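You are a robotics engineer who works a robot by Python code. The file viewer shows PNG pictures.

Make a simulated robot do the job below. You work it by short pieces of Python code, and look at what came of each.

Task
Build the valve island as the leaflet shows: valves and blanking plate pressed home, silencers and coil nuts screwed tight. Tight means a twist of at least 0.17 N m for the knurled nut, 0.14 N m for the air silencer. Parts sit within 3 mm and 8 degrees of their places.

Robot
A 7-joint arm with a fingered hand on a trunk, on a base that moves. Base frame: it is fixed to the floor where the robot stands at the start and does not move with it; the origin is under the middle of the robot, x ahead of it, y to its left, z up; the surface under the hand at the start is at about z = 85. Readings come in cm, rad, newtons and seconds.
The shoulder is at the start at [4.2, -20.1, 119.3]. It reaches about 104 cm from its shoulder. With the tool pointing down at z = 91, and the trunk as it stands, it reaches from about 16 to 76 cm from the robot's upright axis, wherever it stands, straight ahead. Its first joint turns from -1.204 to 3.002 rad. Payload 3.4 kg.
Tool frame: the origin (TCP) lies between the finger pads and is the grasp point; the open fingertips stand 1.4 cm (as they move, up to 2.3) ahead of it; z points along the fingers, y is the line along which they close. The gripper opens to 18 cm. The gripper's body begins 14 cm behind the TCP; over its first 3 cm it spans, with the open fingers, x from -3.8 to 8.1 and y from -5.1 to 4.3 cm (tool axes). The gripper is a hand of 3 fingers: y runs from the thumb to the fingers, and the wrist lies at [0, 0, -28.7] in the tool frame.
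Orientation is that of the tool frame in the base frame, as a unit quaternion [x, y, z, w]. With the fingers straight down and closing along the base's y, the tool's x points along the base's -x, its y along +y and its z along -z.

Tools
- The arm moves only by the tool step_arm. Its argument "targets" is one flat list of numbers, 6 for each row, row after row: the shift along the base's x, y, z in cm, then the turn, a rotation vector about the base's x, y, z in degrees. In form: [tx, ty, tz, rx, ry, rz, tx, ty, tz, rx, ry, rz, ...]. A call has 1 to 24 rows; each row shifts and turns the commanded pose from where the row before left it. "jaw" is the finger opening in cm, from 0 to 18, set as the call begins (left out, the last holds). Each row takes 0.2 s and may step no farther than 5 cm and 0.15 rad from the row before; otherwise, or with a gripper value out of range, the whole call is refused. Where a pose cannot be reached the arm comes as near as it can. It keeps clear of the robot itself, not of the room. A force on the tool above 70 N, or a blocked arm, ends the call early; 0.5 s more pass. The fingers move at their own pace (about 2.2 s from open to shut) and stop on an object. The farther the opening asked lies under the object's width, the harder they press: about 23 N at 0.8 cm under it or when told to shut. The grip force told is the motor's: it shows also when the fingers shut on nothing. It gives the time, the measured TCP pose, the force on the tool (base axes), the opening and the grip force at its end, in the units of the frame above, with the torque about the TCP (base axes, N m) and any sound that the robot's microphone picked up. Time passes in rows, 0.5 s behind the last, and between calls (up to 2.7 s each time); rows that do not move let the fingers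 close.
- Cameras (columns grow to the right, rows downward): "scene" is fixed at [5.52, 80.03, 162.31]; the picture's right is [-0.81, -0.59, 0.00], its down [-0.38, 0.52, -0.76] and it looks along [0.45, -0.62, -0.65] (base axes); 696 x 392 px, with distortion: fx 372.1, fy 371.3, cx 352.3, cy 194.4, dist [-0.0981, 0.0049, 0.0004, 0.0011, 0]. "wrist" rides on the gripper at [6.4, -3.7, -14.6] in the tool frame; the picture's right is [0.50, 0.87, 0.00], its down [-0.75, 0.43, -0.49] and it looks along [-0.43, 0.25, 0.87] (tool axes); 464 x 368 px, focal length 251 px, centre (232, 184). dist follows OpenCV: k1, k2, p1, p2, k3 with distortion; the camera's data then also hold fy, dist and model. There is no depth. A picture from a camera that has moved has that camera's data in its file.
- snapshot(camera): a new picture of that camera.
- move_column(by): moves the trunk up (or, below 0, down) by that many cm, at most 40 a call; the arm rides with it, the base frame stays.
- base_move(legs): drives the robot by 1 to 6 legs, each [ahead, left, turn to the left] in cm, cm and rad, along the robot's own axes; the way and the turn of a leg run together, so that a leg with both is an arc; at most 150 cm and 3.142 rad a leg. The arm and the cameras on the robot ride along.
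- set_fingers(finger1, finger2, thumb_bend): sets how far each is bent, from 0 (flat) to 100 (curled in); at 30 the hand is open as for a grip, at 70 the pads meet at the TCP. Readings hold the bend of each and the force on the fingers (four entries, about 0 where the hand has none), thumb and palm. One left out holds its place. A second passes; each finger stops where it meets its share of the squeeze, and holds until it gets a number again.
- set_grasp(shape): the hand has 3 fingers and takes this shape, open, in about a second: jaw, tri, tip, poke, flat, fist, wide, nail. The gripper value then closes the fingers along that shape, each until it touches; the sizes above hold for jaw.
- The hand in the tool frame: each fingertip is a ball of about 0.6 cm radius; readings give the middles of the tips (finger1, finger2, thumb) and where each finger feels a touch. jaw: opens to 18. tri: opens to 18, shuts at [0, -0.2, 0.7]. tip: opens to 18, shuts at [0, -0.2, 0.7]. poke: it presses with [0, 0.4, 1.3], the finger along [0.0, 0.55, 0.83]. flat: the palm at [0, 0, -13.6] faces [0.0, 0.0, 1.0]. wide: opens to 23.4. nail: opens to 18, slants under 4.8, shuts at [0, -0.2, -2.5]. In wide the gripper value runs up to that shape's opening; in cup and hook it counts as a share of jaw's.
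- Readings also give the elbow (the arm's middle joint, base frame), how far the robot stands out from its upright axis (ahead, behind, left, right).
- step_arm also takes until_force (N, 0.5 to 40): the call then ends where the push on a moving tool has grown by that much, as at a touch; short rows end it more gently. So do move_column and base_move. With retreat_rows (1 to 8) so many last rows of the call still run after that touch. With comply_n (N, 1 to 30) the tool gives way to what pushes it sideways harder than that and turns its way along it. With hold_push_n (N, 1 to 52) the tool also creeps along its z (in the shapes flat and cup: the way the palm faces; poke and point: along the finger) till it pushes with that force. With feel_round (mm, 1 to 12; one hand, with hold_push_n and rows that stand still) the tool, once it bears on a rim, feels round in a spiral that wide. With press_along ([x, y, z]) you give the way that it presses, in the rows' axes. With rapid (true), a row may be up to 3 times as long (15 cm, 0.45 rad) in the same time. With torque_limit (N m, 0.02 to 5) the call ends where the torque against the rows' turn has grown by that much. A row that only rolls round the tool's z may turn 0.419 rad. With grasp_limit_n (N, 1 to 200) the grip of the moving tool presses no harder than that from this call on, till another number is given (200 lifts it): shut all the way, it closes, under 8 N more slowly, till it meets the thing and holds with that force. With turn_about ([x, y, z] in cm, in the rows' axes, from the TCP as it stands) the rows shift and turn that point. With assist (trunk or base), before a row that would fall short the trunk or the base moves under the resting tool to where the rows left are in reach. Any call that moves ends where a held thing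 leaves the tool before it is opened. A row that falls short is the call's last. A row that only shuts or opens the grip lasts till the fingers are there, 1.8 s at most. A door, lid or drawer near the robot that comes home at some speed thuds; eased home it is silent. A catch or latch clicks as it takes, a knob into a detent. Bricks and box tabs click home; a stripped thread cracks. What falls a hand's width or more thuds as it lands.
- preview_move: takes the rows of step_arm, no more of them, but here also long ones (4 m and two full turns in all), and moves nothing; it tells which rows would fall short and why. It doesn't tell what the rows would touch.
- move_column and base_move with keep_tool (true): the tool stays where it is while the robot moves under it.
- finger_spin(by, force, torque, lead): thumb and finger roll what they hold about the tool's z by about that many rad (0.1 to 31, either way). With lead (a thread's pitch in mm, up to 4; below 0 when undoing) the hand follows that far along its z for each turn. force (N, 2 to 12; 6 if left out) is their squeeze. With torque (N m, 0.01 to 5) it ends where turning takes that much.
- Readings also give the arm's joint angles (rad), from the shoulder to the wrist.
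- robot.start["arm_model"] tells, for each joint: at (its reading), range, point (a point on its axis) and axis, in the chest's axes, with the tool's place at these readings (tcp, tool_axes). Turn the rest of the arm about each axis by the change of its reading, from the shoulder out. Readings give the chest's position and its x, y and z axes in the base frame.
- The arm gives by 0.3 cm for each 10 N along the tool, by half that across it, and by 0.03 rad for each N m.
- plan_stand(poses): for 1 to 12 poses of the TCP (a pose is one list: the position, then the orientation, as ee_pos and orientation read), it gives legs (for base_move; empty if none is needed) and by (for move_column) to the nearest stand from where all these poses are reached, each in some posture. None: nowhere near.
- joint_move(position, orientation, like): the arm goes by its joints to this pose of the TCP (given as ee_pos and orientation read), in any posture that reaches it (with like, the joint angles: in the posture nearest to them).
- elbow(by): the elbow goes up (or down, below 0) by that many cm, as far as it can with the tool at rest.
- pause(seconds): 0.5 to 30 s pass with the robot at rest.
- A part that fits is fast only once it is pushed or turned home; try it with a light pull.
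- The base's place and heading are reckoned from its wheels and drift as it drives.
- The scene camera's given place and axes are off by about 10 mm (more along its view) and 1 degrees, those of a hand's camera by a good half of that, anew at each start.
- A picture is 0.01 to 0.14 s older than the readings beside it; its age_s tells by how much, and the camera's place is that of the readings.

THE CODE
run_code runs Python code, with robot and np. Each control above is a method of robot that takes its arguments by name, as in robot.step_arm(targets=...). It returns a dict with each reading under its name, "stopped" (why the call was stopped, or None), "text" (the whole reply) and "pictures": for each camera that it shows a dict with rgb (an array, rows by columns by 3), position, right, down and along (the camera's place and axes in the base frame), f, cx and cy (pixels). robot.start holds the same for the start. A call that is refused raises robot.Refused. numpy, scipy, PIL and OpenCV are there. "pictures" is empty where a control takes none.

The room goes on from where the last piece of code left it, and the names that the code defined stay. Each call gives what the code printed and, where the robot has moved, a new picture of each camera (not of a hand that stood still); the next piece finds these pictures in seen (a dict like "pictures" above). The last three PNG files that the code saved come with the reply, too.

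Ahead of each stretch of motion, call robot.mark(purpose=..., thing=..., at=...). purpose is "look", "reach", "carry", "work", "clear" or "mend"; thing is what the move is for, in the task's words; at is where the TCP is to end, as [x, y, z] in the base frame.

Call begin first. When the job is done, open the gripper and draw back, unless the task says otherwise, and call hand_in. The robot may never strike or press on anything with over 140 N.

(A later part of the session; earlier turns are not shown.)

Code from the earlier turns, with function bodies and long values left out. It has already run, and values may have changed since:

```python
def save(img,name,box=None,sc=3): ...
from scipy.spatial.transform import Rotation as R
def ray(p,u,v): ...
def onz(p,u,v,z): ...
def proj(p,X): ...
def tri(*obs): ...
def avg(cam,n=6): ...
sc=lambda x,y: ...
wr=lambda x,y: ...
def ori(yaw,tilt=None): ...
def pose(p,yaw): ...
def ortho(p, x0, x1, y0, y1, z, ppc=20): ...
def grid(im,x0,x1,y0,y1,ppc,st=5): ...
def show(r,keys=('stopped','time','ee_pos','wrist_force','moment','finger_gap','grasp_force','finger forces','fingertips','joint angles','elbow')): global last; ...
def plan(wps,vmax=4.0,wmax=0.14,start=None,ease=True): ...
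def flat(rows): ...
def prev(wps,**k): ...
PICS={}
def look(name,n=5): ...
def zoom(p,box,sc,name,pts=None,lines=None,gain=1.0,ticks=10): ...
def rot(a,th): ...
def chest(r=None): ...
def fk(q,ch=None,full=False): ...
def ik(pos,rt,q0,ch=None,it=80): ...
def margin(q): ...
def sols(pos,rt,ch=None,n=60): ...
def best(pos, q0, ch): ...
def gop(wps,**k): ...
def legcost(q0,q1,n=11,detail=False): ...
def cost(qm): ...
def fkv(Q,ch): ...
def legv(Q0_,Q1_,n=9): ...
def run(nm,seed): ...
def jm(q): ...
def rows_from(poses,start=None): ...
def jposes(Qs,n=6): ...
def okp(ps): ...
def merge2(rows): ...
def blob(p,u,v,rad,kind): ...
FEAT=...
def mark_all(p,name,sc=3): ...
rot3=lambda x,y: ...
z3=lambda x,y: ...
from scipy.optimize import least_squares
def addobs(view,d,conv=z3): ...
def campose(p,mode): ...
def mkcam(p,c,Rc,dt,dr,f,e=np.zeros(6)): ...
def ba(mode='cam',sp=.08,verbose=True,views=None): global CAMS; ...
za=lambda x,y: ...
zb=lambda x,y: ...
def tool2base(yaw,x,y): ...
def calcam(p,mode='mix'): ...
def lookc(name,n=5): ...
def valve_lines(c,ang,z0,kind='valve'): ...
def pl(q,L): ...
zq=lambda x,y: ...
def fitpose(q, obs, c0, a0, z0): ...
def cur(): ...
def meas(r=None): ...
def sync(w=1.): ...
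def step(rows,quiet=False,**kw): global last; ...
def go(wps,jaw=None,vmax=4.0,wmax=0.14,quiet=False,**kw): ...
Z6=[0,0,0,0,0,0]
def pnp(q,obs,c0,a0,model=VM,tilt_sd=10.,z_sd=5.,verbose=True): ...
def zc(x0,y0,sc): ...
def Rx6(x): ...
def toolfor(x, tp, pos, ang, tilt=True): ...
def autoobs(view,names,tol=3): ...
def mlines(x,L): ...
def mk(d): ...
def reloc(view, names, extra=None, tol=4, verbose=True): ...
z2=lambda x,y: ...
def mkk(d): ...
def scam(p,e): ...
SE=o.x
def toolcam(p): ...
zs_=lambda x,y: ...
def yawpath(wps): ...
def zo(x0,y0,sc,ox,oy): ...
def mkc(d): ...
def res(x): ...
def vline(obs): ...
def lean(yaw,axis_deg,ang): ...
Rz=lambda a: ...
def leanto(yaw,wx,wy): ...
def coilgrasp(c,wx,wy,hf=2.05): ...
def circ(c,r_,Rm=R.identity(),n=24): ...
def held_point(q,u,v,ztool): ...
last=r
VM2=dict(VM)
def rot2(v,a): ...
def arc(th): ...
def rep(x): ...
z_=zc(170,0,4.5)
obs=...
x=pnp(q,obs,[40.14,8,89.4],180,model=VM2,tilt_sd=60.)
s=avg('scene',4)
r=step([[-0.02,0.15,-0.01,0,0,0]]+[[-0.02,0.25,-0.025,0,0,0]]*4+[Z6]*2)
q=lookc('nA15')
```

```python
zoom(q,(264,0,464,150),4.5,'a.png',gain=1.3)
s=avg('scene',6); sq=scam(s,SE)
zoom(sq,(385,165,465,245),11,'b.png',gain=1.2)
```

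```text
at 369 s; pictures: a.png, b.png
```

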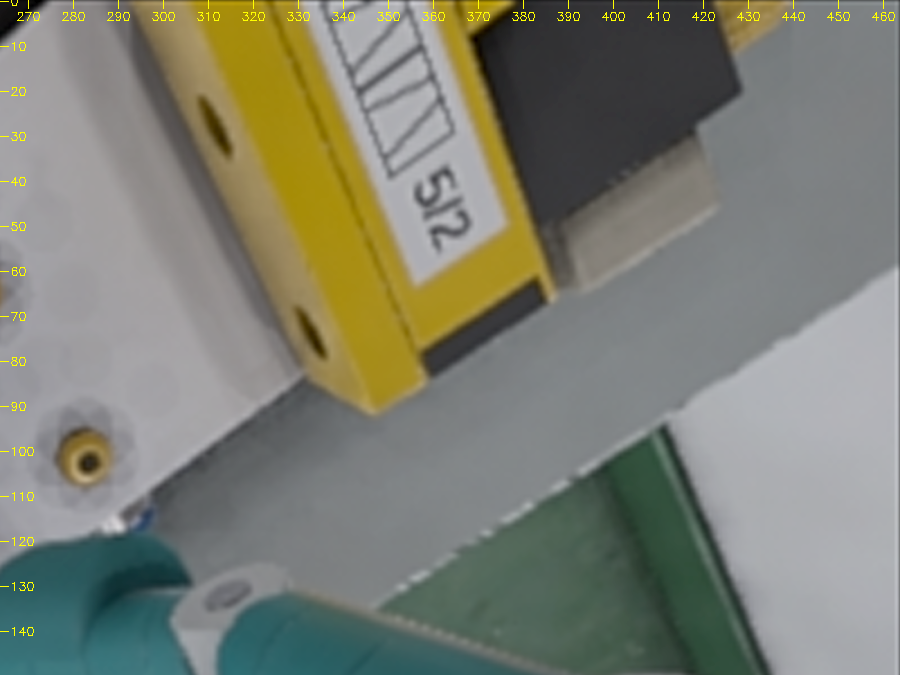

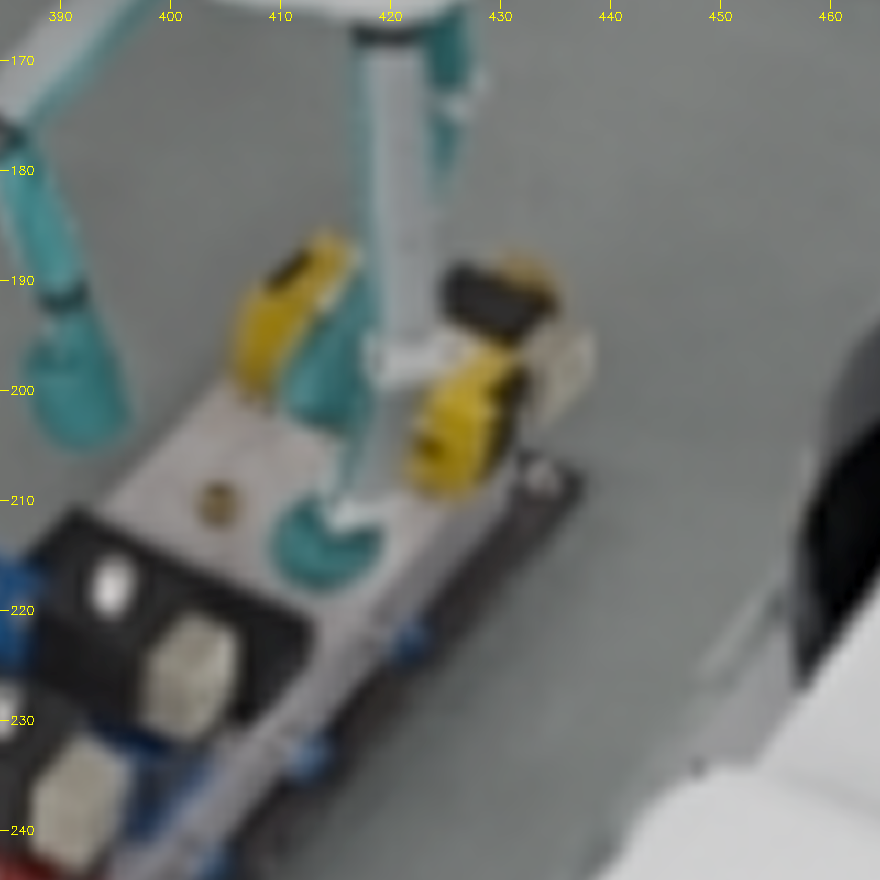

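```python
FEAT['sp4b_t']=(np.array([41.34,7.98,89.17]),.45,'brass')
q=reloc('nA15',['K_btn','sp4a','sp4b','B_stem'][:3],tol=8)
z_=zc(264,0,4.5)
VM3=dict(VM2); VM3.update({'sf':[2.4,0,0],'sr':[-1.2,0,0],'ct-':[2.69,-1.36,5.73],'pt-':[4.08,-.98,5.33]})
obs={'fb-':z_(375,415),'fb+':z_(306,378),'f-':z_(556,299),'sf':z_(311,332),'sr':z_(215,128),'ct-':z_(742,90),'pt-':z_(718,208)}
def pnp2(q,obs,R0,c0,model,extra=None):
    ks=list(obs); M=np.array([model[k] for k in ks],float); uv=np.array([obs[k] for k in ks])
    def res(x):
        Rv=R.from_rotvec(x[3:])*R0
        e=(proj(q,Rv.apply(M)+x[:3])-uv).ravel()/.5
        return e if extra is None else np.r_[e,extra(x[:3],Rv)]
    o=least_squares(res,np.r_[c0,0,0,0],loss='soft_l1',f_scale=2); Rv=R.from_rotvec(o.x[3:])*R0
    print('c',o.x[:3].round(2),'axes',Rv.as_matrix().T.round(3).tolist(),'res',(o.fun[:2*len(ks)]*.5).round(1))
    return o.x[:3],Rv
R0=R.from_euler('x',90,degrees=True)*R.from_euler('z',180,degrees=True)
c,Rv=pnp2(q,obs,R0,[40,4,90.2],VM3)
c,Rv=pnp2(q,obs,R0,[40,4,90.2],VM3,extra=lambda c,Rv:np.r_[Rv.apply([0,1,0])[:2]/.01,(c[2]-90.2)/.1])
for k in ['rb-','rb+','fb-','fb+','r-','f-','nut','btn']: print(k,(Rv.apply(VM3[k])+c).round(2))
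def box(x0,x1,y,z0,z1):
    P=np.array([[a,b,cc] for a in (x0,x1) for b in (-y,y) for cc in (z0,z1)]); return [(P[i],P[j]) for i in range(8) for j in range(i) if np.count_nonzero(P[i]-P[j])==1]
VE=box(-3.66,3.66,1.47,0,2.84)+box(-3.66,-.41,1.46,2.84,3.81)+box(-.22,2.69,1.36,2.84,5.73)+box(2.69,4.08,.98,3.25,5.33)
def vlines(q,c,Rv): return [tuple(proj(q,Rv.apply(np.array(e))+c)) for e in VE]
zoom(q,(264,0,464,150),4.5,'a.png',gain=1.3,lines=vlines(q,c,Rv))
zoom(sq,(385,165,465,245),11,'b.png',gain=1.2,lines=vlines(sq,c,Rv))
```

```text
reloc [ 0.045 -0.003 -0.065] [ 0.001 -0.027  0.025] {'K_btn': [0.1, 0.1], 'sp4a': [-0.0, -0.2], 'sp4b': [-0.1, 0.1]}
c [40.06  3.97 91.13] axes [[-0.998, 0.032, -0.051], [0.051, -0.009, -0.999], [-0.032, -0.999, 0.008]] res [ 0.5  0.7  1.1 -0.3  0.4 -0.1 -0.1 -0.1 -1.4 -0.9 -0.4  1.6 -0.1 -0.4]
c [39.95  3.86 90.71] axes [[-0.999, 0.038, -0.003], [0.003, -0.016, -1.0], [-0.038, -0.999, 0.016]] res [ 0.5 -0.2  2.2  0.3  0.2 -0.5  0.4 -0.2 -1.  -0.5 -1.2  2.  -0.2 -0.1]
rb- [43.6   3.75 92.2 ]
rb+ [43.61  3.7  89.25]
fb- [36.29  4.02 92.17]
fb+ [36.29  3.97 89.23]
r- [43.45 -0.06 92.24]
f- [36.18  1.18 92.22]
nut [38.48 -2.94 90.82]
btn [42.49 -0.11 90.78]
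at 369 s; pictures: a.png, b.png
```

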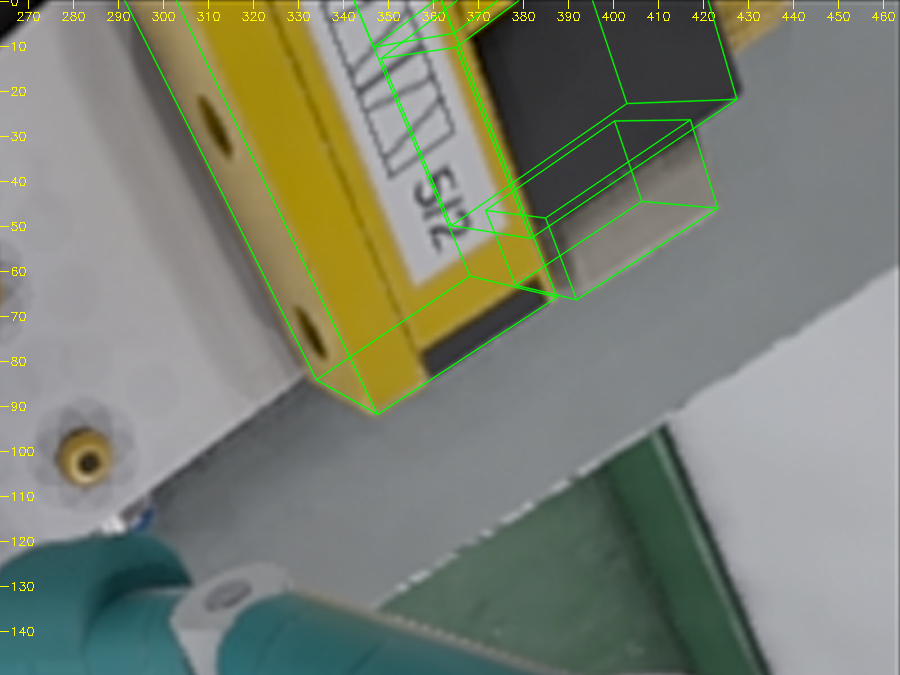

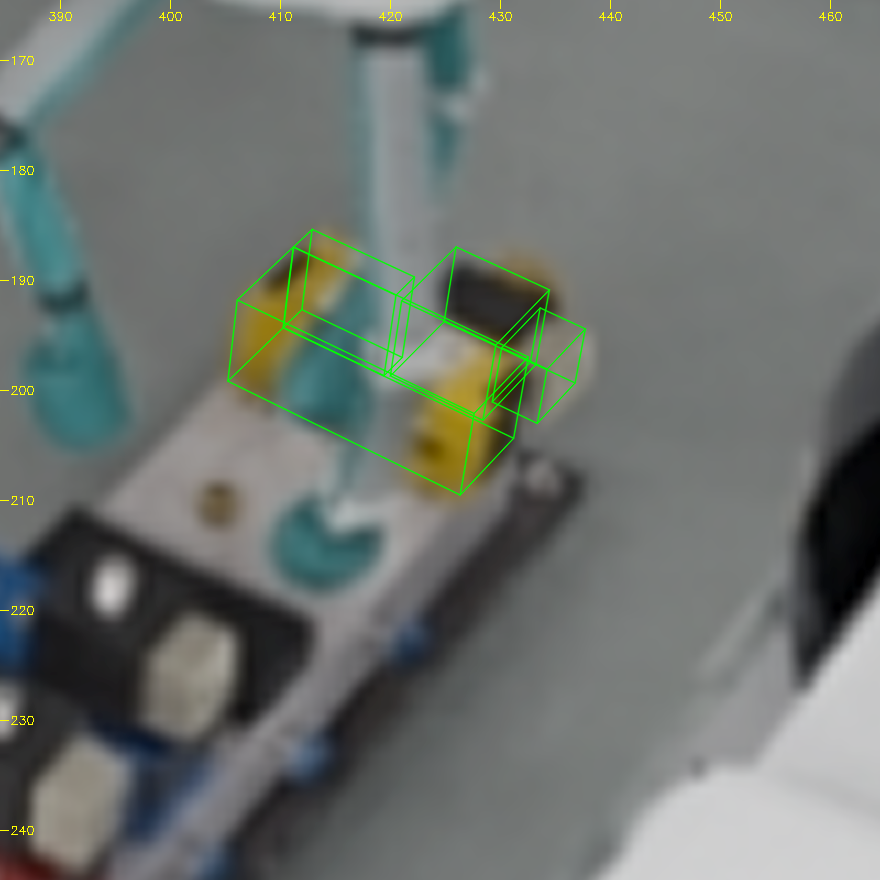

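```python
sync(1.)
robot.mark(purpose="mend", thing="yellow valve", at=[38.5,-1.2,94.6])
r=gop([([38.4,6,97.2],140),([38.5,-1.2,94.6],178)],jaw=12.5,vmax=3.0,wmax=.14,grasp_limit_n=4)
q=lookc('yl1')
```

```text
{'stopped': None, 'time': 371.3, 'ee_pos': [38.37, -1.2, 94.72], 'wrist_force': [-0.5, 0.7, -0.1], 'moment': [0.01, -0.03, 0.0], 'finger_gap': 12.59, 'grasp_force': 0.0, 'finger forces': [0.1, 0.1, 0.0, 0.1, 0.0, 0.0], 'fingertips': [[5.88, 3.45, 0.76], [-5.95, 3.39, 0.69], [-0.07, -6.9, 0.87]], 'joint angles': [0.871, 1.885, -0.791, 2.264, -1.389, 1.454, -1.077], 'elbow': [8.07, -19.08, 127.42]} yaw/tilt [178.17  -0.12   0.11]
   joints allow a turn about the tool's z of : [4.538, -1.92]
   est [38.474 -1.2   94.624] dev [-0.13  0.    0.12]
at 371 s; pictures: scene, wrist
```

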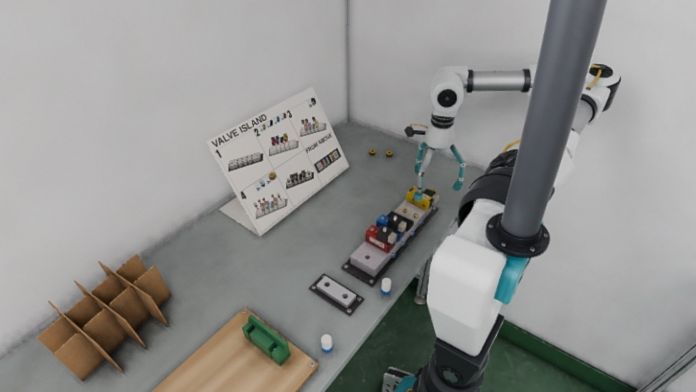

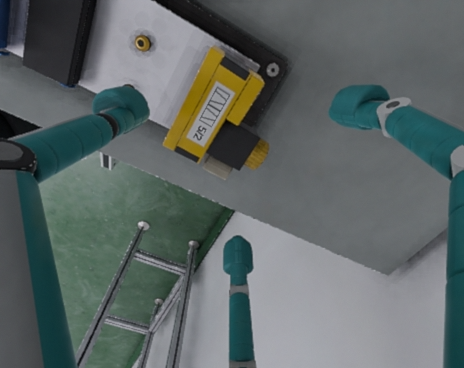

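```python
q=reloc('yl1',['sp4b','m_s3'],tol=8)
zoom(q,(155,35,295,185),6,'a.png',gain=1.3)
s=avg('scene',6); sq=scam(s,SE)
zoom(sq,(385,165,465,245),11,'b.png',gain=1.2)
```

```text
reloc [-0.061 -0.026  0.084] [-0.012  0.014  0.022] {'sp4b': [-0.1, 0.1], 'm_s3': [0.1, -0.0]}
at 371 s; pictures: a.png, b.png
```

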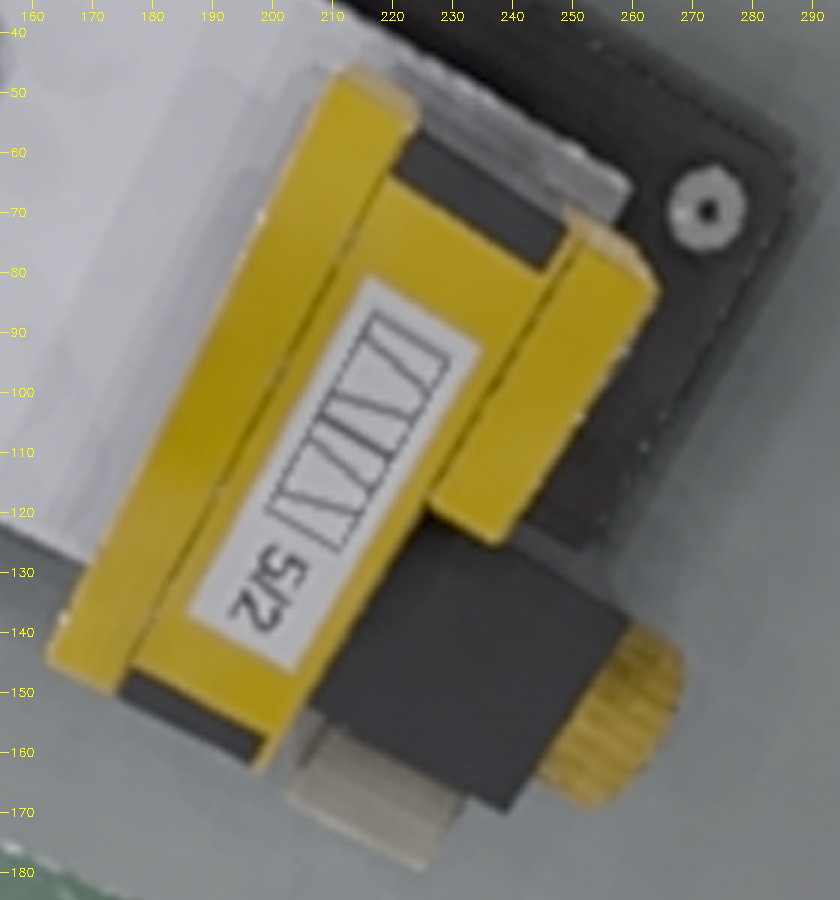

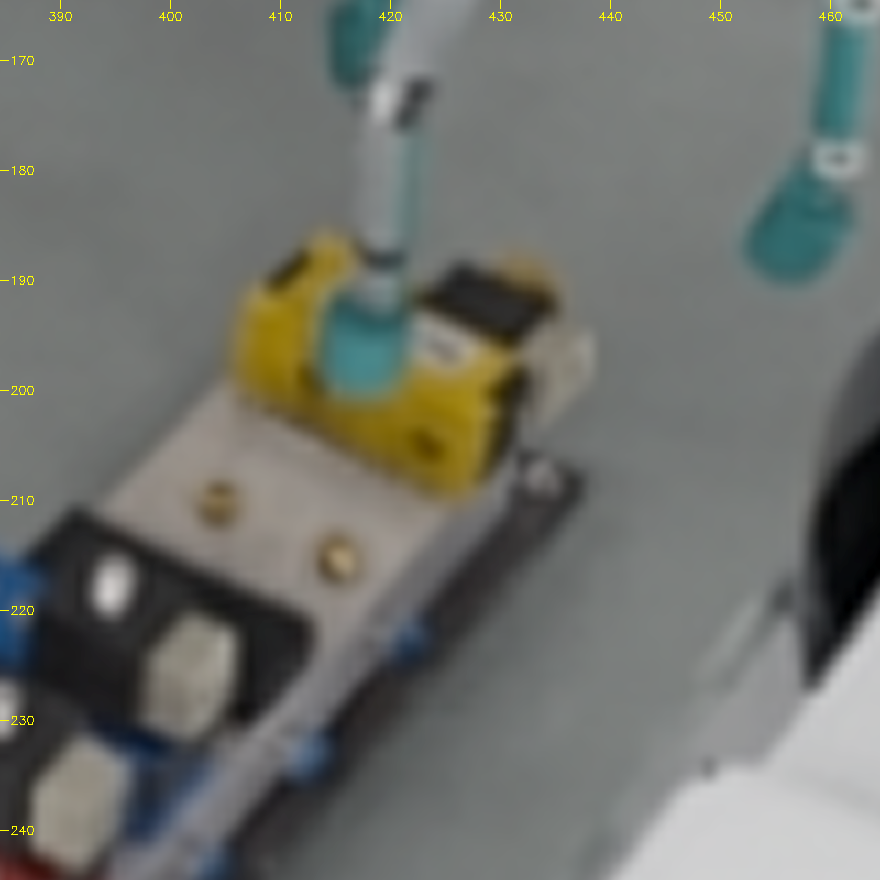

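```python
za=zc(264,0,4.5); zb=zc(155,35,6); qa=CAMS['nA15']; qb=CAMS['yl1']
def tri2(qa,a,qb,b):
    o=least_squares(lambda X:np.r_[proj(qa,X[None])[0]-a,proj(qb,X[None])[0]-b],np.array([39,1,91.])); return o.x.round(2),o.fun.round(1)
for n,a,b in [('fb-',(375,415),(45,660)),('f-',(556,299),(259,773)),('ct-',(742,90),(505,814)),('pt-',(718,208),(425,872)),('lab',(415,287),(187,614)),('lab2',(509,227),(293,671))]:
    print(n,tri2(qa,za(*a),qb,zb(*b)))
for n,b in [('rb-',(338,72)),('r-',(660,292)),('b-',(497,545)),('crt',(632,621))]: print(n,onz(qb,*zb(*b),91.9).round(2))
```

```text
fb- (array([36.09,  3.95, 91.68]), array([-0.1, -0.1, -0. ,  0.1]))
f- (array([35.93,  1.  , 91.67]), array([-0.1, -0.1, -0. ,  0.1]))
ct- (array([36.96, -2.02, 91.81]), array([ 0.1,  0.1,  0. , -0.1]))
pt- (array([35.28, -1.71, 90.94]), array([ 0. ,  0. ,  0. , -0.1]))
lab (array([37.47,  2.64, 91.72]), array([-0.1, -0.1, -0. ,  0.1]))
lab2 (array([37.38,  1.2 , 91.72]), array([-0.3, -0.3, -0.1,  0.4]))
rb- [43.52  3.52 91.9 ]
r- [43.27 -0.45 91.9 ]
b- [40.02 -0.22 91.9 ]
crt [39.96 -2.1  91.9 ]
at 371 s; pictures: none, as the robot has not moved
```

```python
RN=R.from_euler('z',-2.7,degrees=True)*R.from_euler('x',90,degrees=True)
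L=[tuple(proj(qb,np.array(e))) for yy in (0.0,1.17) for e in circ(np.array([38.43,-2.08,90.22])+RN.apply([0,0,yy]),1.27,RN)]
zoom(qb,(215,115,285,185),12,'a.png',gain=1.3,lines=L)
sync(1.)
robot.mark(purpose="mend", thing="yellow valve", at=[38.45,-1.67,90.95])
r=gop([([38.45,-1.67,92.5],177.3),([38.45,-1.67,90.95],177.3)],vmax=1.0,until_force=3)
q=lookc('yl2'); zoom(q,(165,85,335,235),5,'b.png',gain=1.3)
```

```text
{'stopped': None, 'time': 373.9, 'ee_pos': [38.43, -1.72, 90.97], 'wrist_force': [-0.1, 0.6, -0.2], 'moment': [0.01, -0.03, 0.02], 'finger_gap': 12.59, 'grasp_force': 0.1, 'finger forces': [0.0, 0.1, 0.1, 0.1, 0.0, 0.1], 'fingertips': [[5.88, 3.45, 0.76], [-5.95, 3.39, 0.69], [-0.07, -6.9, 0.87]], 'joint angles': [0.833, 1.88, -0.874, 2.26, -1.459, 1.358, -1.065], 'elbow': [8.37, -19.44, 126.82]} yaw/tilt [177.02  -0.12   0.23]
   joints allow a turn about the tool's z of : [4.014, -1.92]
   est [38.446 -1.68  90.954] dev [-0.02 -0.05  0.02]
at 374 s; pictures: scene, wrist, a.png, b.png
```

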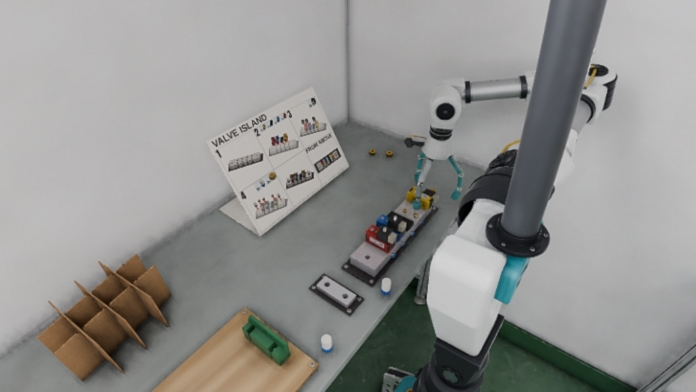

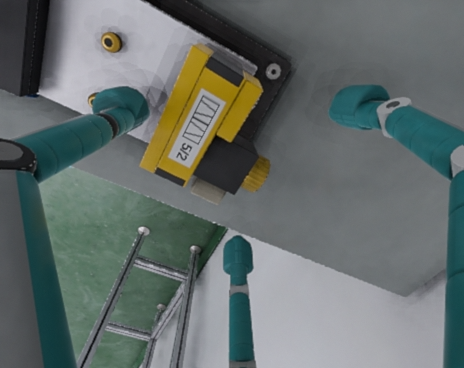

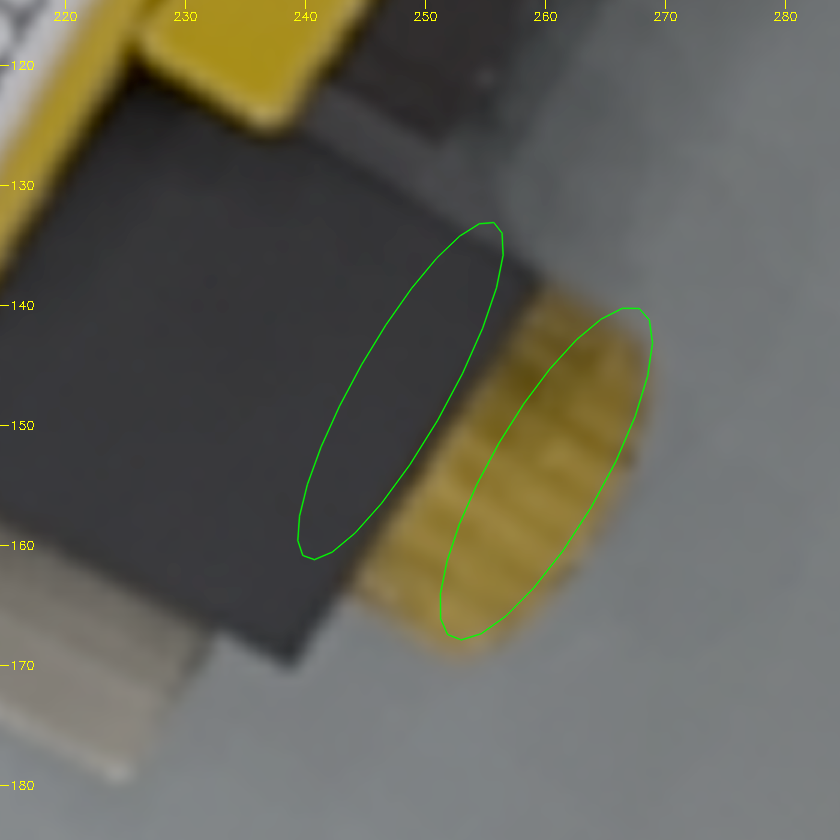

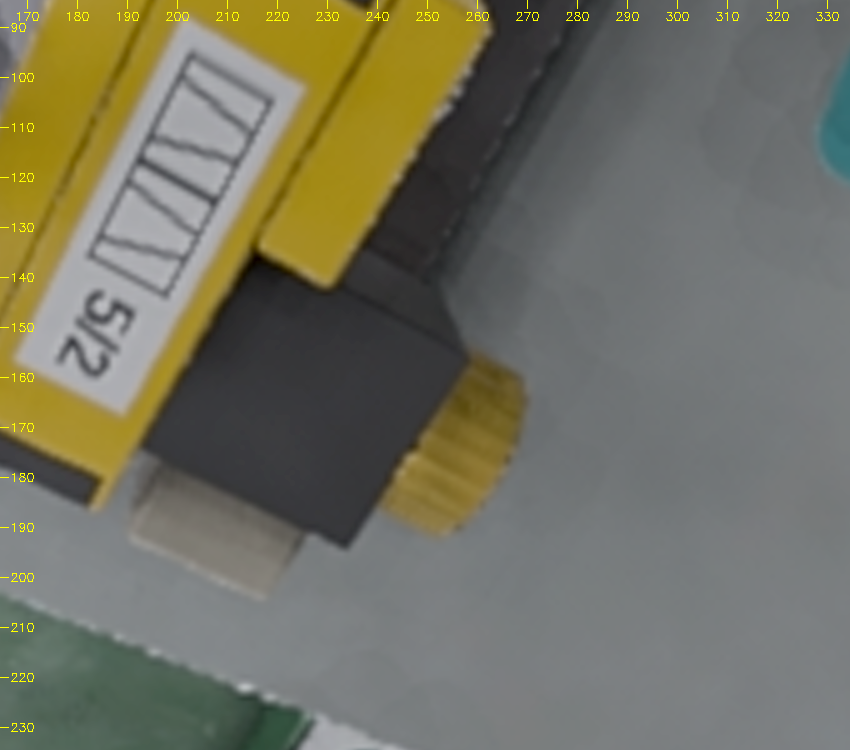

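```python
q=reloc('yl2',['sp4b','m_s3'],tol=8); tq=toolcam(q)
zb2=zc(165,85,5)
for n,a,b in [('f-',(556,299),(95,511)),('ct-',(742,90),(348,548)),('pt-',(718,208),(265,600))]: print(n,tri2(qa,za(*a),q,zb2(*b)))
NC=np.array([38.32,-2.08,90.22])
L=[tuple(proj(q,np.array(e))) for yy in (0.0,1.17) for e in circ(NC+RN.apply([0,0,yy]),1.27,RN)]
P=proj(tq,np.array([[1.27,1.08,.72],[-1.27,1.08,.72],[0,1.08,.72]]))
zoom(q,(215,135,285,205),12,'a.png',gain=1.3,lines=L,pts=np.r_[P])
nm=NC+RN.apply([0,0,.6]); print('nut mid',nm, 'in tool', end=' ')
o,d=q['position'],nm-q['position']; u=proj(q,nm[None])[0]; o2,d2=ray(tq,*u); print(o2+d2*np.linalg.norm(d))
```

```text
reloc [-0.065 -0.089 -0.006] [-0.013 -0.003  0.076] {'sp4b': [-0.0, 0.2], 'm_s3': [0.1, -0.2]}
f- (array([35.94,  1.01, 91.68]), array([-0.2, -0.1,  0. ,  0.2]))
ct- (array([36.92, -2.08, 91.7 ]), array([ 0.1,  0. , -0. , -0.1]))
pt- (array([35.38, -1.6 , 91.17]), array([ 0.2,  0.1, -0. , -0.2]))
nut mid [38.292 -2.679 90.22 ] in tool [  6.446 -20.928 -15.18 ]
at 374 s; pictures: a.png
```

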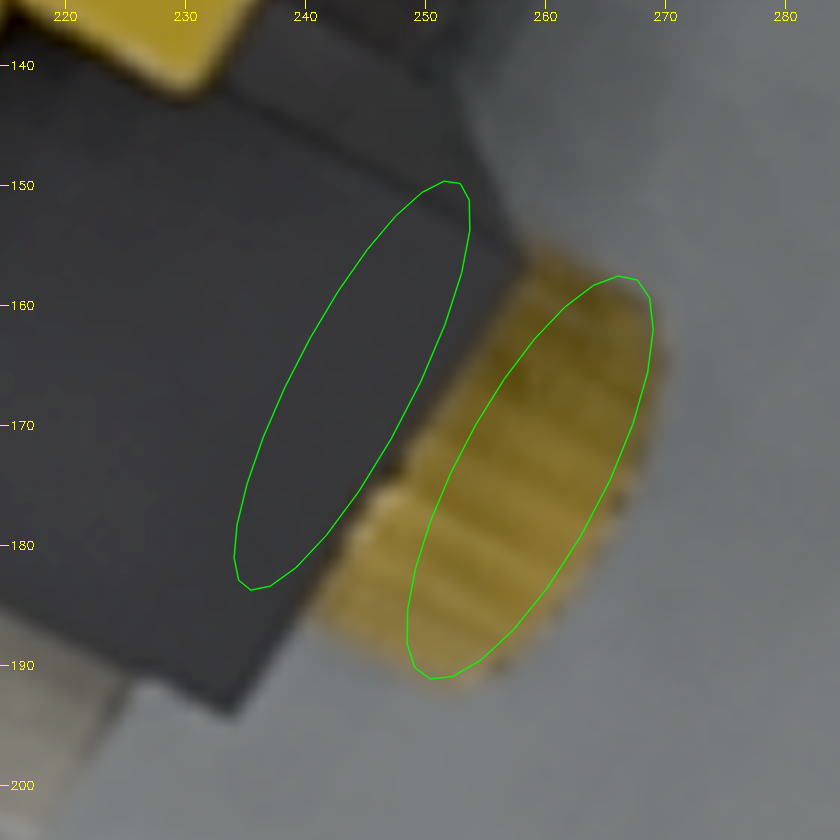

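```python
RNUT=RN
ss=[]
for n,p in PICS.items():
    if 'tcp' in p: ss.append(p['tcp'][1].inv()*R.from_matrix(np.array([p['right'],p['down'],p['along']]).T))
Rm_=R.concatenate(ss).mean(); print(Rm_.as_matrix().T.round(3))
pw=robot.start['pictures']['wrist']; Rs_=R.from_quat(robot.start['orientation']).inv()*R.from_matrix(np.array([pw['right'],pw['down'],pw['along']]).T); print(Rs_.as_matrix().T.round(3))
a=np.arctan2(3.7,6.4); t=np.arccos(0.87)
Rn_=R.from_matrix(np.array([[.5,.866,0],[-.753,.435,-.494],[-.428,.247,.869]]).T)
print([np.degrees((x_*Rn_.inv()).as_rotvec()).round(2) for x_ in (Rm_,Rs_)])
RN=Rn_; tq=toolcam(q)
print('gripped nut top check',onz(tq,238.5,166.5,.17), ' tips',proj(tq,np.array(last['fingertips'])))
nm=NC+RNUT.apply([0,0,.6]); d=nm-q['position']; u=proj(q,nm[None])[0]; o2,d2=ray(tq,*u); print('nut mid in tool',o2+d2*np.linalg.norm(d))
```

```text
[[ 0.5    0.866  0.   ]
 [-0.754  0.436 -0.492]
 [-0.426  0.246  0.87 ]]
[[ 0.499  0.867  0.001]
 [-0.754  0.435 -0.492]
 [-0.427  0.245  0.87 ]]
[array([ 0.06,  0.1 , -0.02]), array([0.08, 0.08, 0.06])]
gripped nut top check [-0.069  0.017  0.17 ]  tips [[337.899 110.367]
 [236.951 239.838]
 [139.381 110.028]]
nut mid in tool [-0.098  1.041  0.646]
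at 374 s; pictures: none, as the robot has not moved
```

```python
RN=Rm_
r=robot.set_fingers(finger1=66,finger2=66); show(r); print(r['bend'])
q=lookc('yl3'); zoom(q,(165,85,335,235),5,'b.png',gain=1.3)
```

```text
{'stopped': None, 'time': 375.2, 'ee_pos': [38.43, -1.72, 90.98], 'wrist_force': [1.0, -0.6, 0.1], 'moment': [0.0, 0.02, -0.01], 'finger_gap': 8.6, 'grasp_force': 0.0, 'finger forces': [0.0, 0.0, 0.0, 0.0, 0.1, 0.0], 'fingertips': [[4.08, 2.21, 0.91], [-4.1, 2.43, 0.85], [-0.07, -6.9, 0.87]], 'joint angles': [0.833, 1.88, -0.874, 2.26, -1.459, 1.358, -1.065], 'elbow': [8.37, -19.44, 126.82]} yaw/tilt [177.02  -0.23   0.22]
   mean force : [-0.06, 0.13, -0.03]
[52.0, 52.0, 42.0]
at 375 s; pictures: scene, wrist, b.png
```

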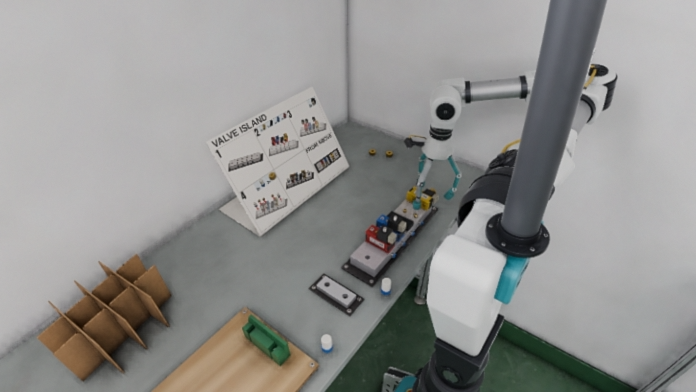

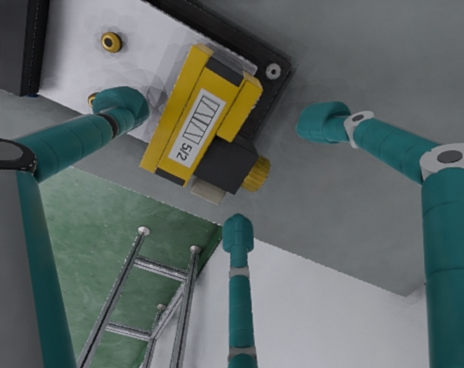

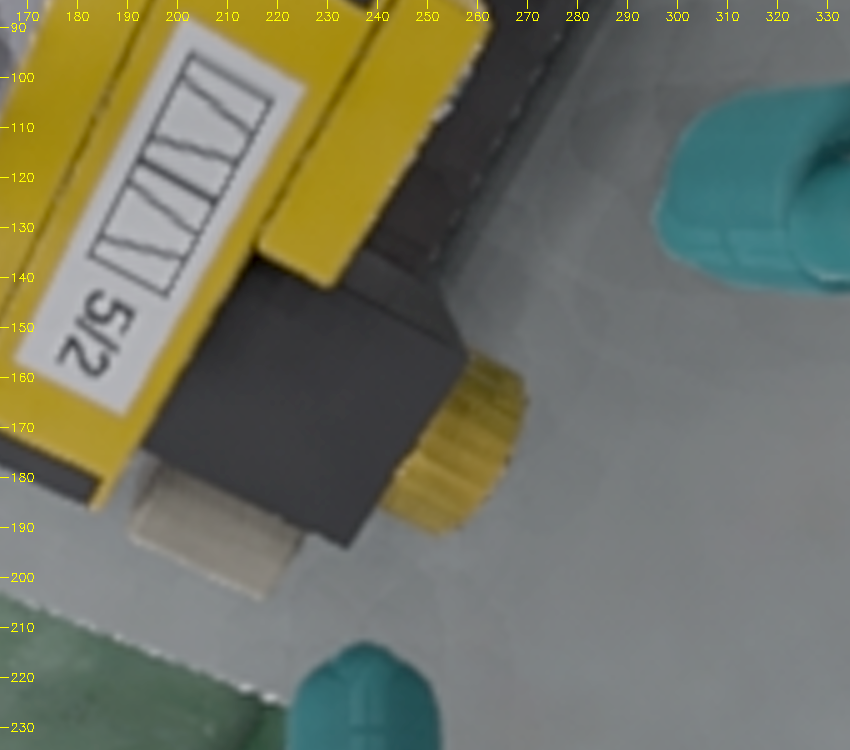

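```python
r=robot.pause(seconds=2); show(r); print(r['bend'])
q=lookc('yl3'); zoom(q,(165,85,335,235),5,'b.png',gain=1.3)
```

```text
{'stopped': None, 'time': 377.2, 'ee_pos': [38.43, -1.72, 90.97], 'wrist_force': [0.4, 0.2, -0.1], 'moment': [0.02, -0.02, -0.01], 'finger_gap': 6.65, 'grasp_force': 0.0, 'finger forces': [0.0, 0.0, 0.1, 0.0, 0.0, 0.0], 'fingertips': [[1.91, 1.01, 0.81], [-2.15, 1.21, 0.75], [-0.07, -6.9, 0.87]], 'joint angles': [0.833, 1.88, -0.874, 2.26, -1.459, 1.358, -1.065], 'elbow': [8.37, -19.44, 126.82]} yaw/tilt [177.02  -0.23   0.22]
   mean force : [-0.05, -0.04, -0.01]
[63.0, 62.0, 42.0]
at 377 s; pictures: scene, wrist, b.png
```

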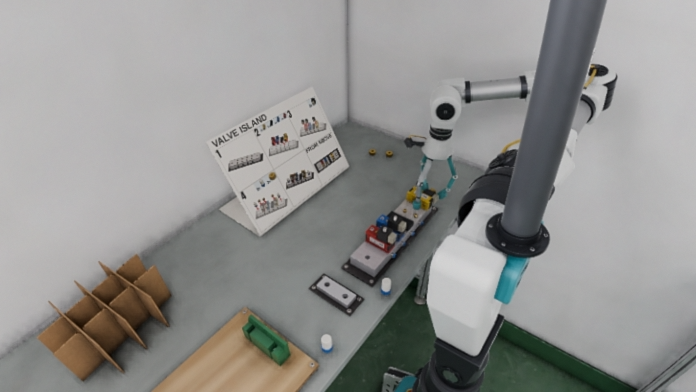

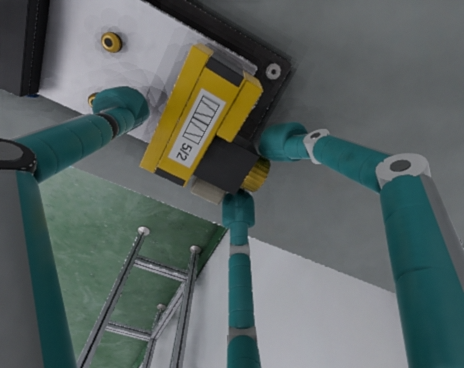

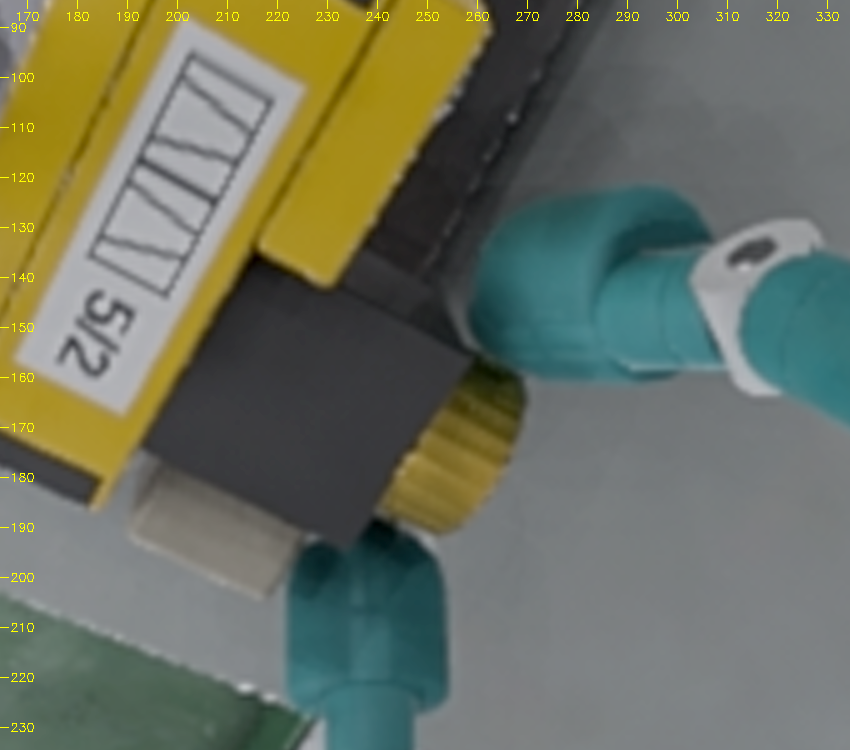

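```python
r=robot.pause(seconds=1.5); show(r); print(r['bend'])
```

```text
{'stopped': None, 'time': 378.7, 'ee_pos': [38.43, -1.72, 90.97], 'wrist_force': [-0.1, -0.7, 0.5], 'moment': [-0.01, -0.02, 0.0], 'finger_gap': 6.41, 'grasp_force': 2.0, 'finger forces': [2.7, 2.4, 0.1, 0.0, 0.0, 0.0], 'fingertips': [[1.59, 0.8, 0.8], [-1.83, 1.03, 0.83], [-0.07, -6.9, 0.87]], 'joint angles': [0.833, 1.88, -0.874, 2.26, -1.459, 1.358, -1.065], 'elbow': [8.37, -19.44, 126.82]} yaw/tilt [177.02  -0.23   0.22]
   mean force : [0.24, -0.59, 0.13]
   touch : [[1.24, 0.86, 0.79], [-1.29, 0.99, 0.75], None]
[64.0, 63.0, 42.0]
at 379 s; pictures: scene, wrist
```

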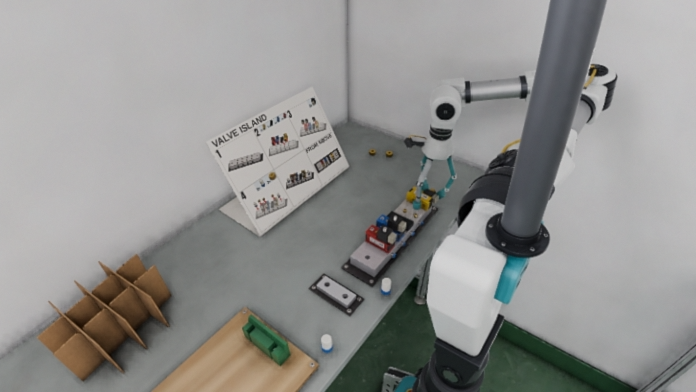

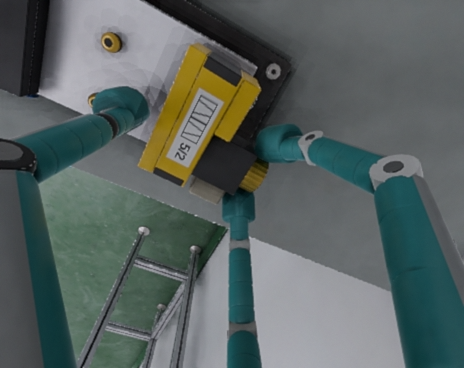

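```python
sync(1.)
pv=np.array([-6.62,1.47])
def swing(a0,a1,n):
    th=np.linspace(a0,a1,n+1); w=np.array([rot2(pv,t) for t in th]); d=np.diff(w,axis=0)
    return np.c_[0.047*d[:,0],d,np.zeros((n,3))]
robot.mark(purpose="mend", thing="yellow valve", at=[38.6,1.8,95.5])
r=step(np.r_[swing(0,5,2),swing(5,50,9)])
q=lookc('yl4'); zoom(q,(120,40,320,240),4.5,'b.png',gain=1.3)
```

```text
{'stopped': 'stopped in row 6: the held thing left the tool; the commanded pose is now the measured one', 'time': 380.2, 'ee_pos': [38.51, -1.14, 92.59], 'wrist_force': [0.2, -0.7, 1.8], 'moment': [-0.03, -0.04, 0.02], 'finger_gap': 6.14, 'grasp_force': 1.0, 'finger forces': [1.9, 0.0, 0.1, 0.0, 0.1, 0.0], 'fingertips': [[1.07, 0.77, 0.64], [-1.27, 1.04, 0.76], [-0.07, -6.9, 0.87]], 'joint angles': [0.843, 1.876, -0.826, 2.265, -1.428, 1.405, -1.052], 'elbow': [8.37, -19.44, 126.82]} yaw/tilt [177.02  -0.23   0.22]
   touch : [[1.26, 0.4, 1.4], None, None]
   joints allow a turn about the tool's z of : [4.538, -1.92]
   stopped in row 6 : the held thing left the tool; the commanded pose is now the measured one
   est [38.51 -1.14 92.59] dev [-0.084 -2.911 -2.926]
at 380 s; pictures: scene, wrist, b.png
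```

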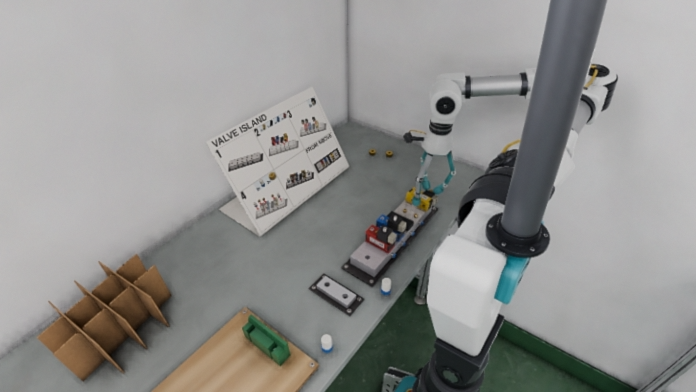

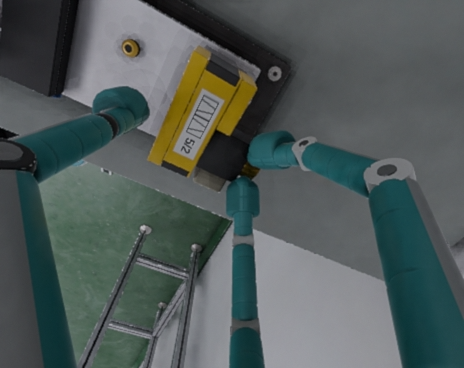

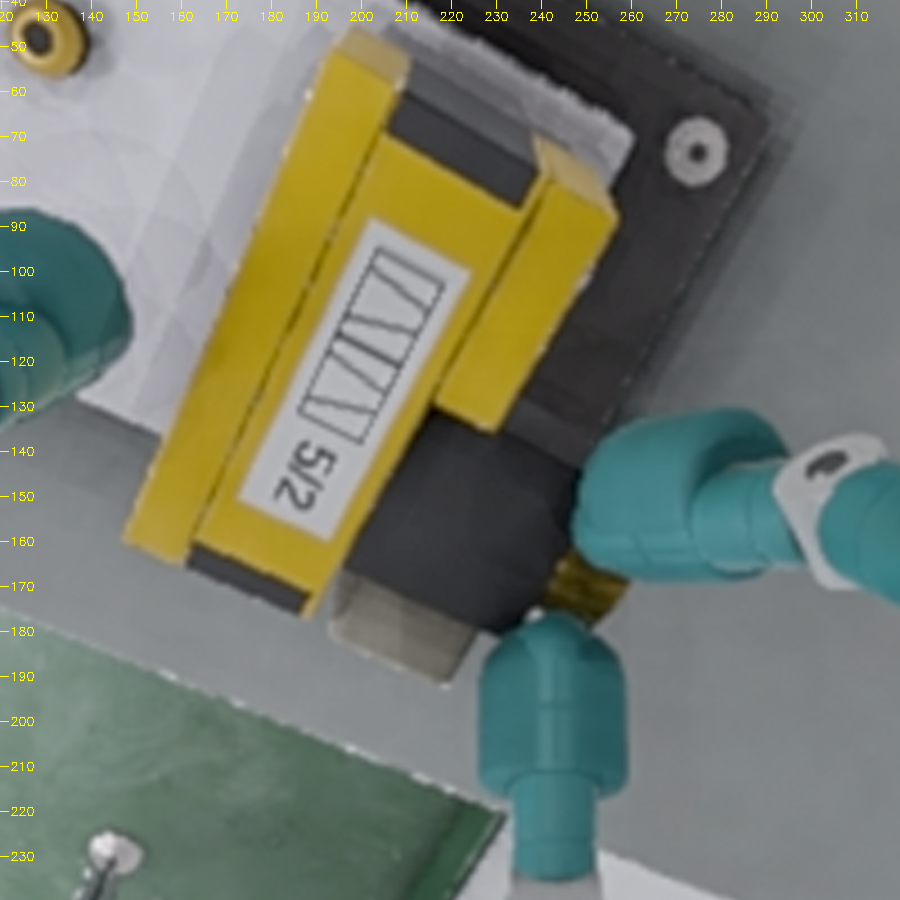

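```python
robot.mark(purpose="mend", thing="yellow valve", at=[38.4,-1.65,90.7])
r=robot.set_fingers(finger1=58,finger2=58); show(r); print(r['bend']); sync(1.)
if max(r['bend'][:2])<60.5:
    r=gop([([38.43,-1.6,91.8],177.3),([38.42,-1.62,90.7],177.3)],vmax=.8,until_force=3,grasp_limit_n=13)
q=lookc('yl5'); q=reloc('yl5',['sp4b','m_s3'],tol=8); zoom(q,(125,35,305,215),5,'b.png',gain=1.3)
```

```text
{'stopped': None, 'time': 381.5, 'ee_pos': [38.41, -1.09, 92.67], 'wrist_force': [-0.1, 0.6, 0.2], 'moment': [0.01, 0.01, -0.02], 'finger_gap': 6.72, 'grasp_force': 0.1, 'finger forces': [0.1, 0.0, 0.0, 0.0, 0.0, 0.0], 'fingertips': [[1.91, 1.15, 0.65], [-2.1, 1.26, 0.75], [-0.07, -6.9, 0.87]], 'joint angles': [0.843, 1.876, -0.827, 2.265, -1.428, 1.403, -1.052], 'elbow': [8.37, -19.44, 126.82]} yaw/tilt [177.02  -0.23   0.22]
   mean force : [-0.01, 0.17, 0.66]
[63.0, 62.0, 42.0]
reloc [ 0.025  0.002 -0.007] [ 0.002 -0.011  0.009] {'sp4b': [0.0, 0.0], 'm_s3': [0.0, -0.0]}
at 381 s; pictures: scene, wrist, b.png
```

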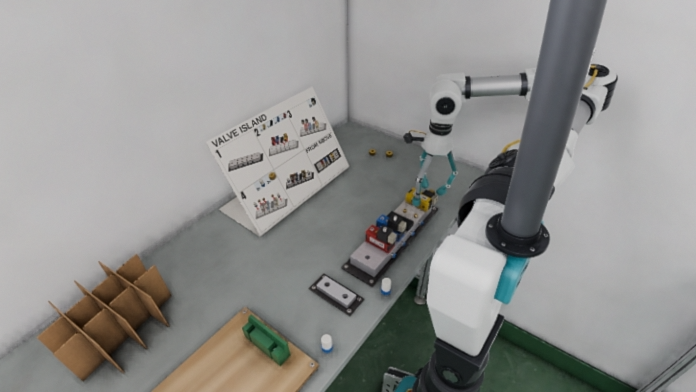

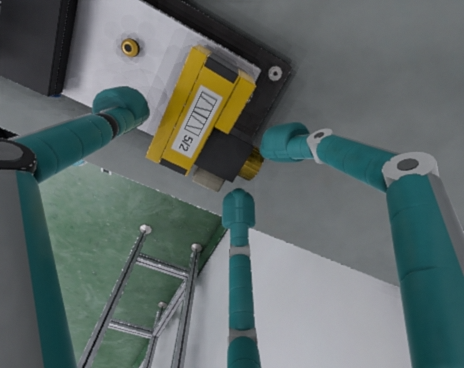

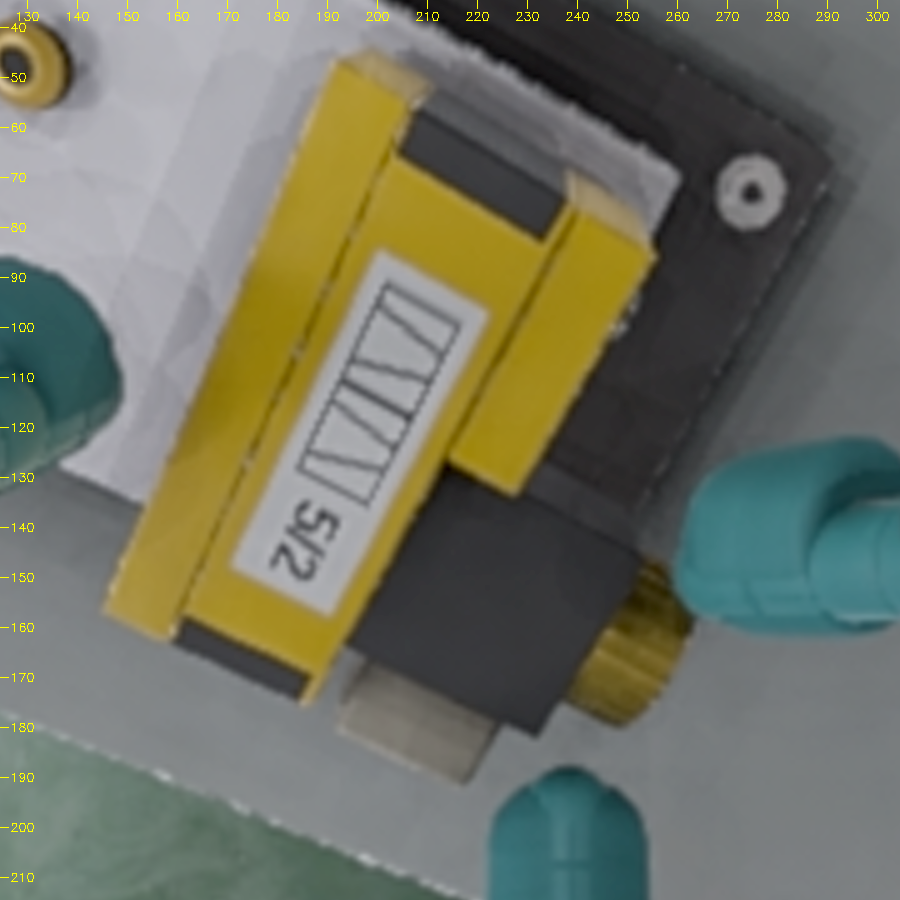

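```python
zb=zc(125,35,5)
for n,b in [('rb-',(335,60)),('fb-',(102,610)),('f-',(310,707)),('r-',(657,258)),('b-',(517,498)),('crt',(641,556)),('ct-',(538,737))]: print(n,onz(q,*zb(*b),91.7).round(2))
qb=CAMS['yl1']; zb=zc(155,35,6)
for n,b in [('rb-',(338,72)),('fb-',(45,660)),('f-',(259,773)),('r-',(660,292)),('b-',(497,545)),('crt',(632,621)),('ct-',(505,814))]: print(' old',n,onz(qb,*zb(*b),91.7).round(2))
```

```text
rb- [43.35  4.25 91.7 ]
fb- [36.01  4.54 91.7 ]
f- [35.9   1.54 91.7 ]
r- [43.18  0.17 91.7 ]
b- [39.88  0.32 91.7 ]
crt [39.91 -1.46 91.7 ]
ct- [36.9 -1.5 91.7]
 old rb- [43.51  3.53 91.7 ]
 old fb- [36.12  3.95 91.7 ]
 old f- [35.95  1.01 91.7 ]
 old r- [43.26 -0.48 91.7 ]
 old b- [39.97 -0.26 91.7 ]
 old crt [39.91 -2.16 91.7 ]
 old ct- [36.9  -2.05 91.7 ]
at 381 s; pictures: none, as the robot has not moved
```

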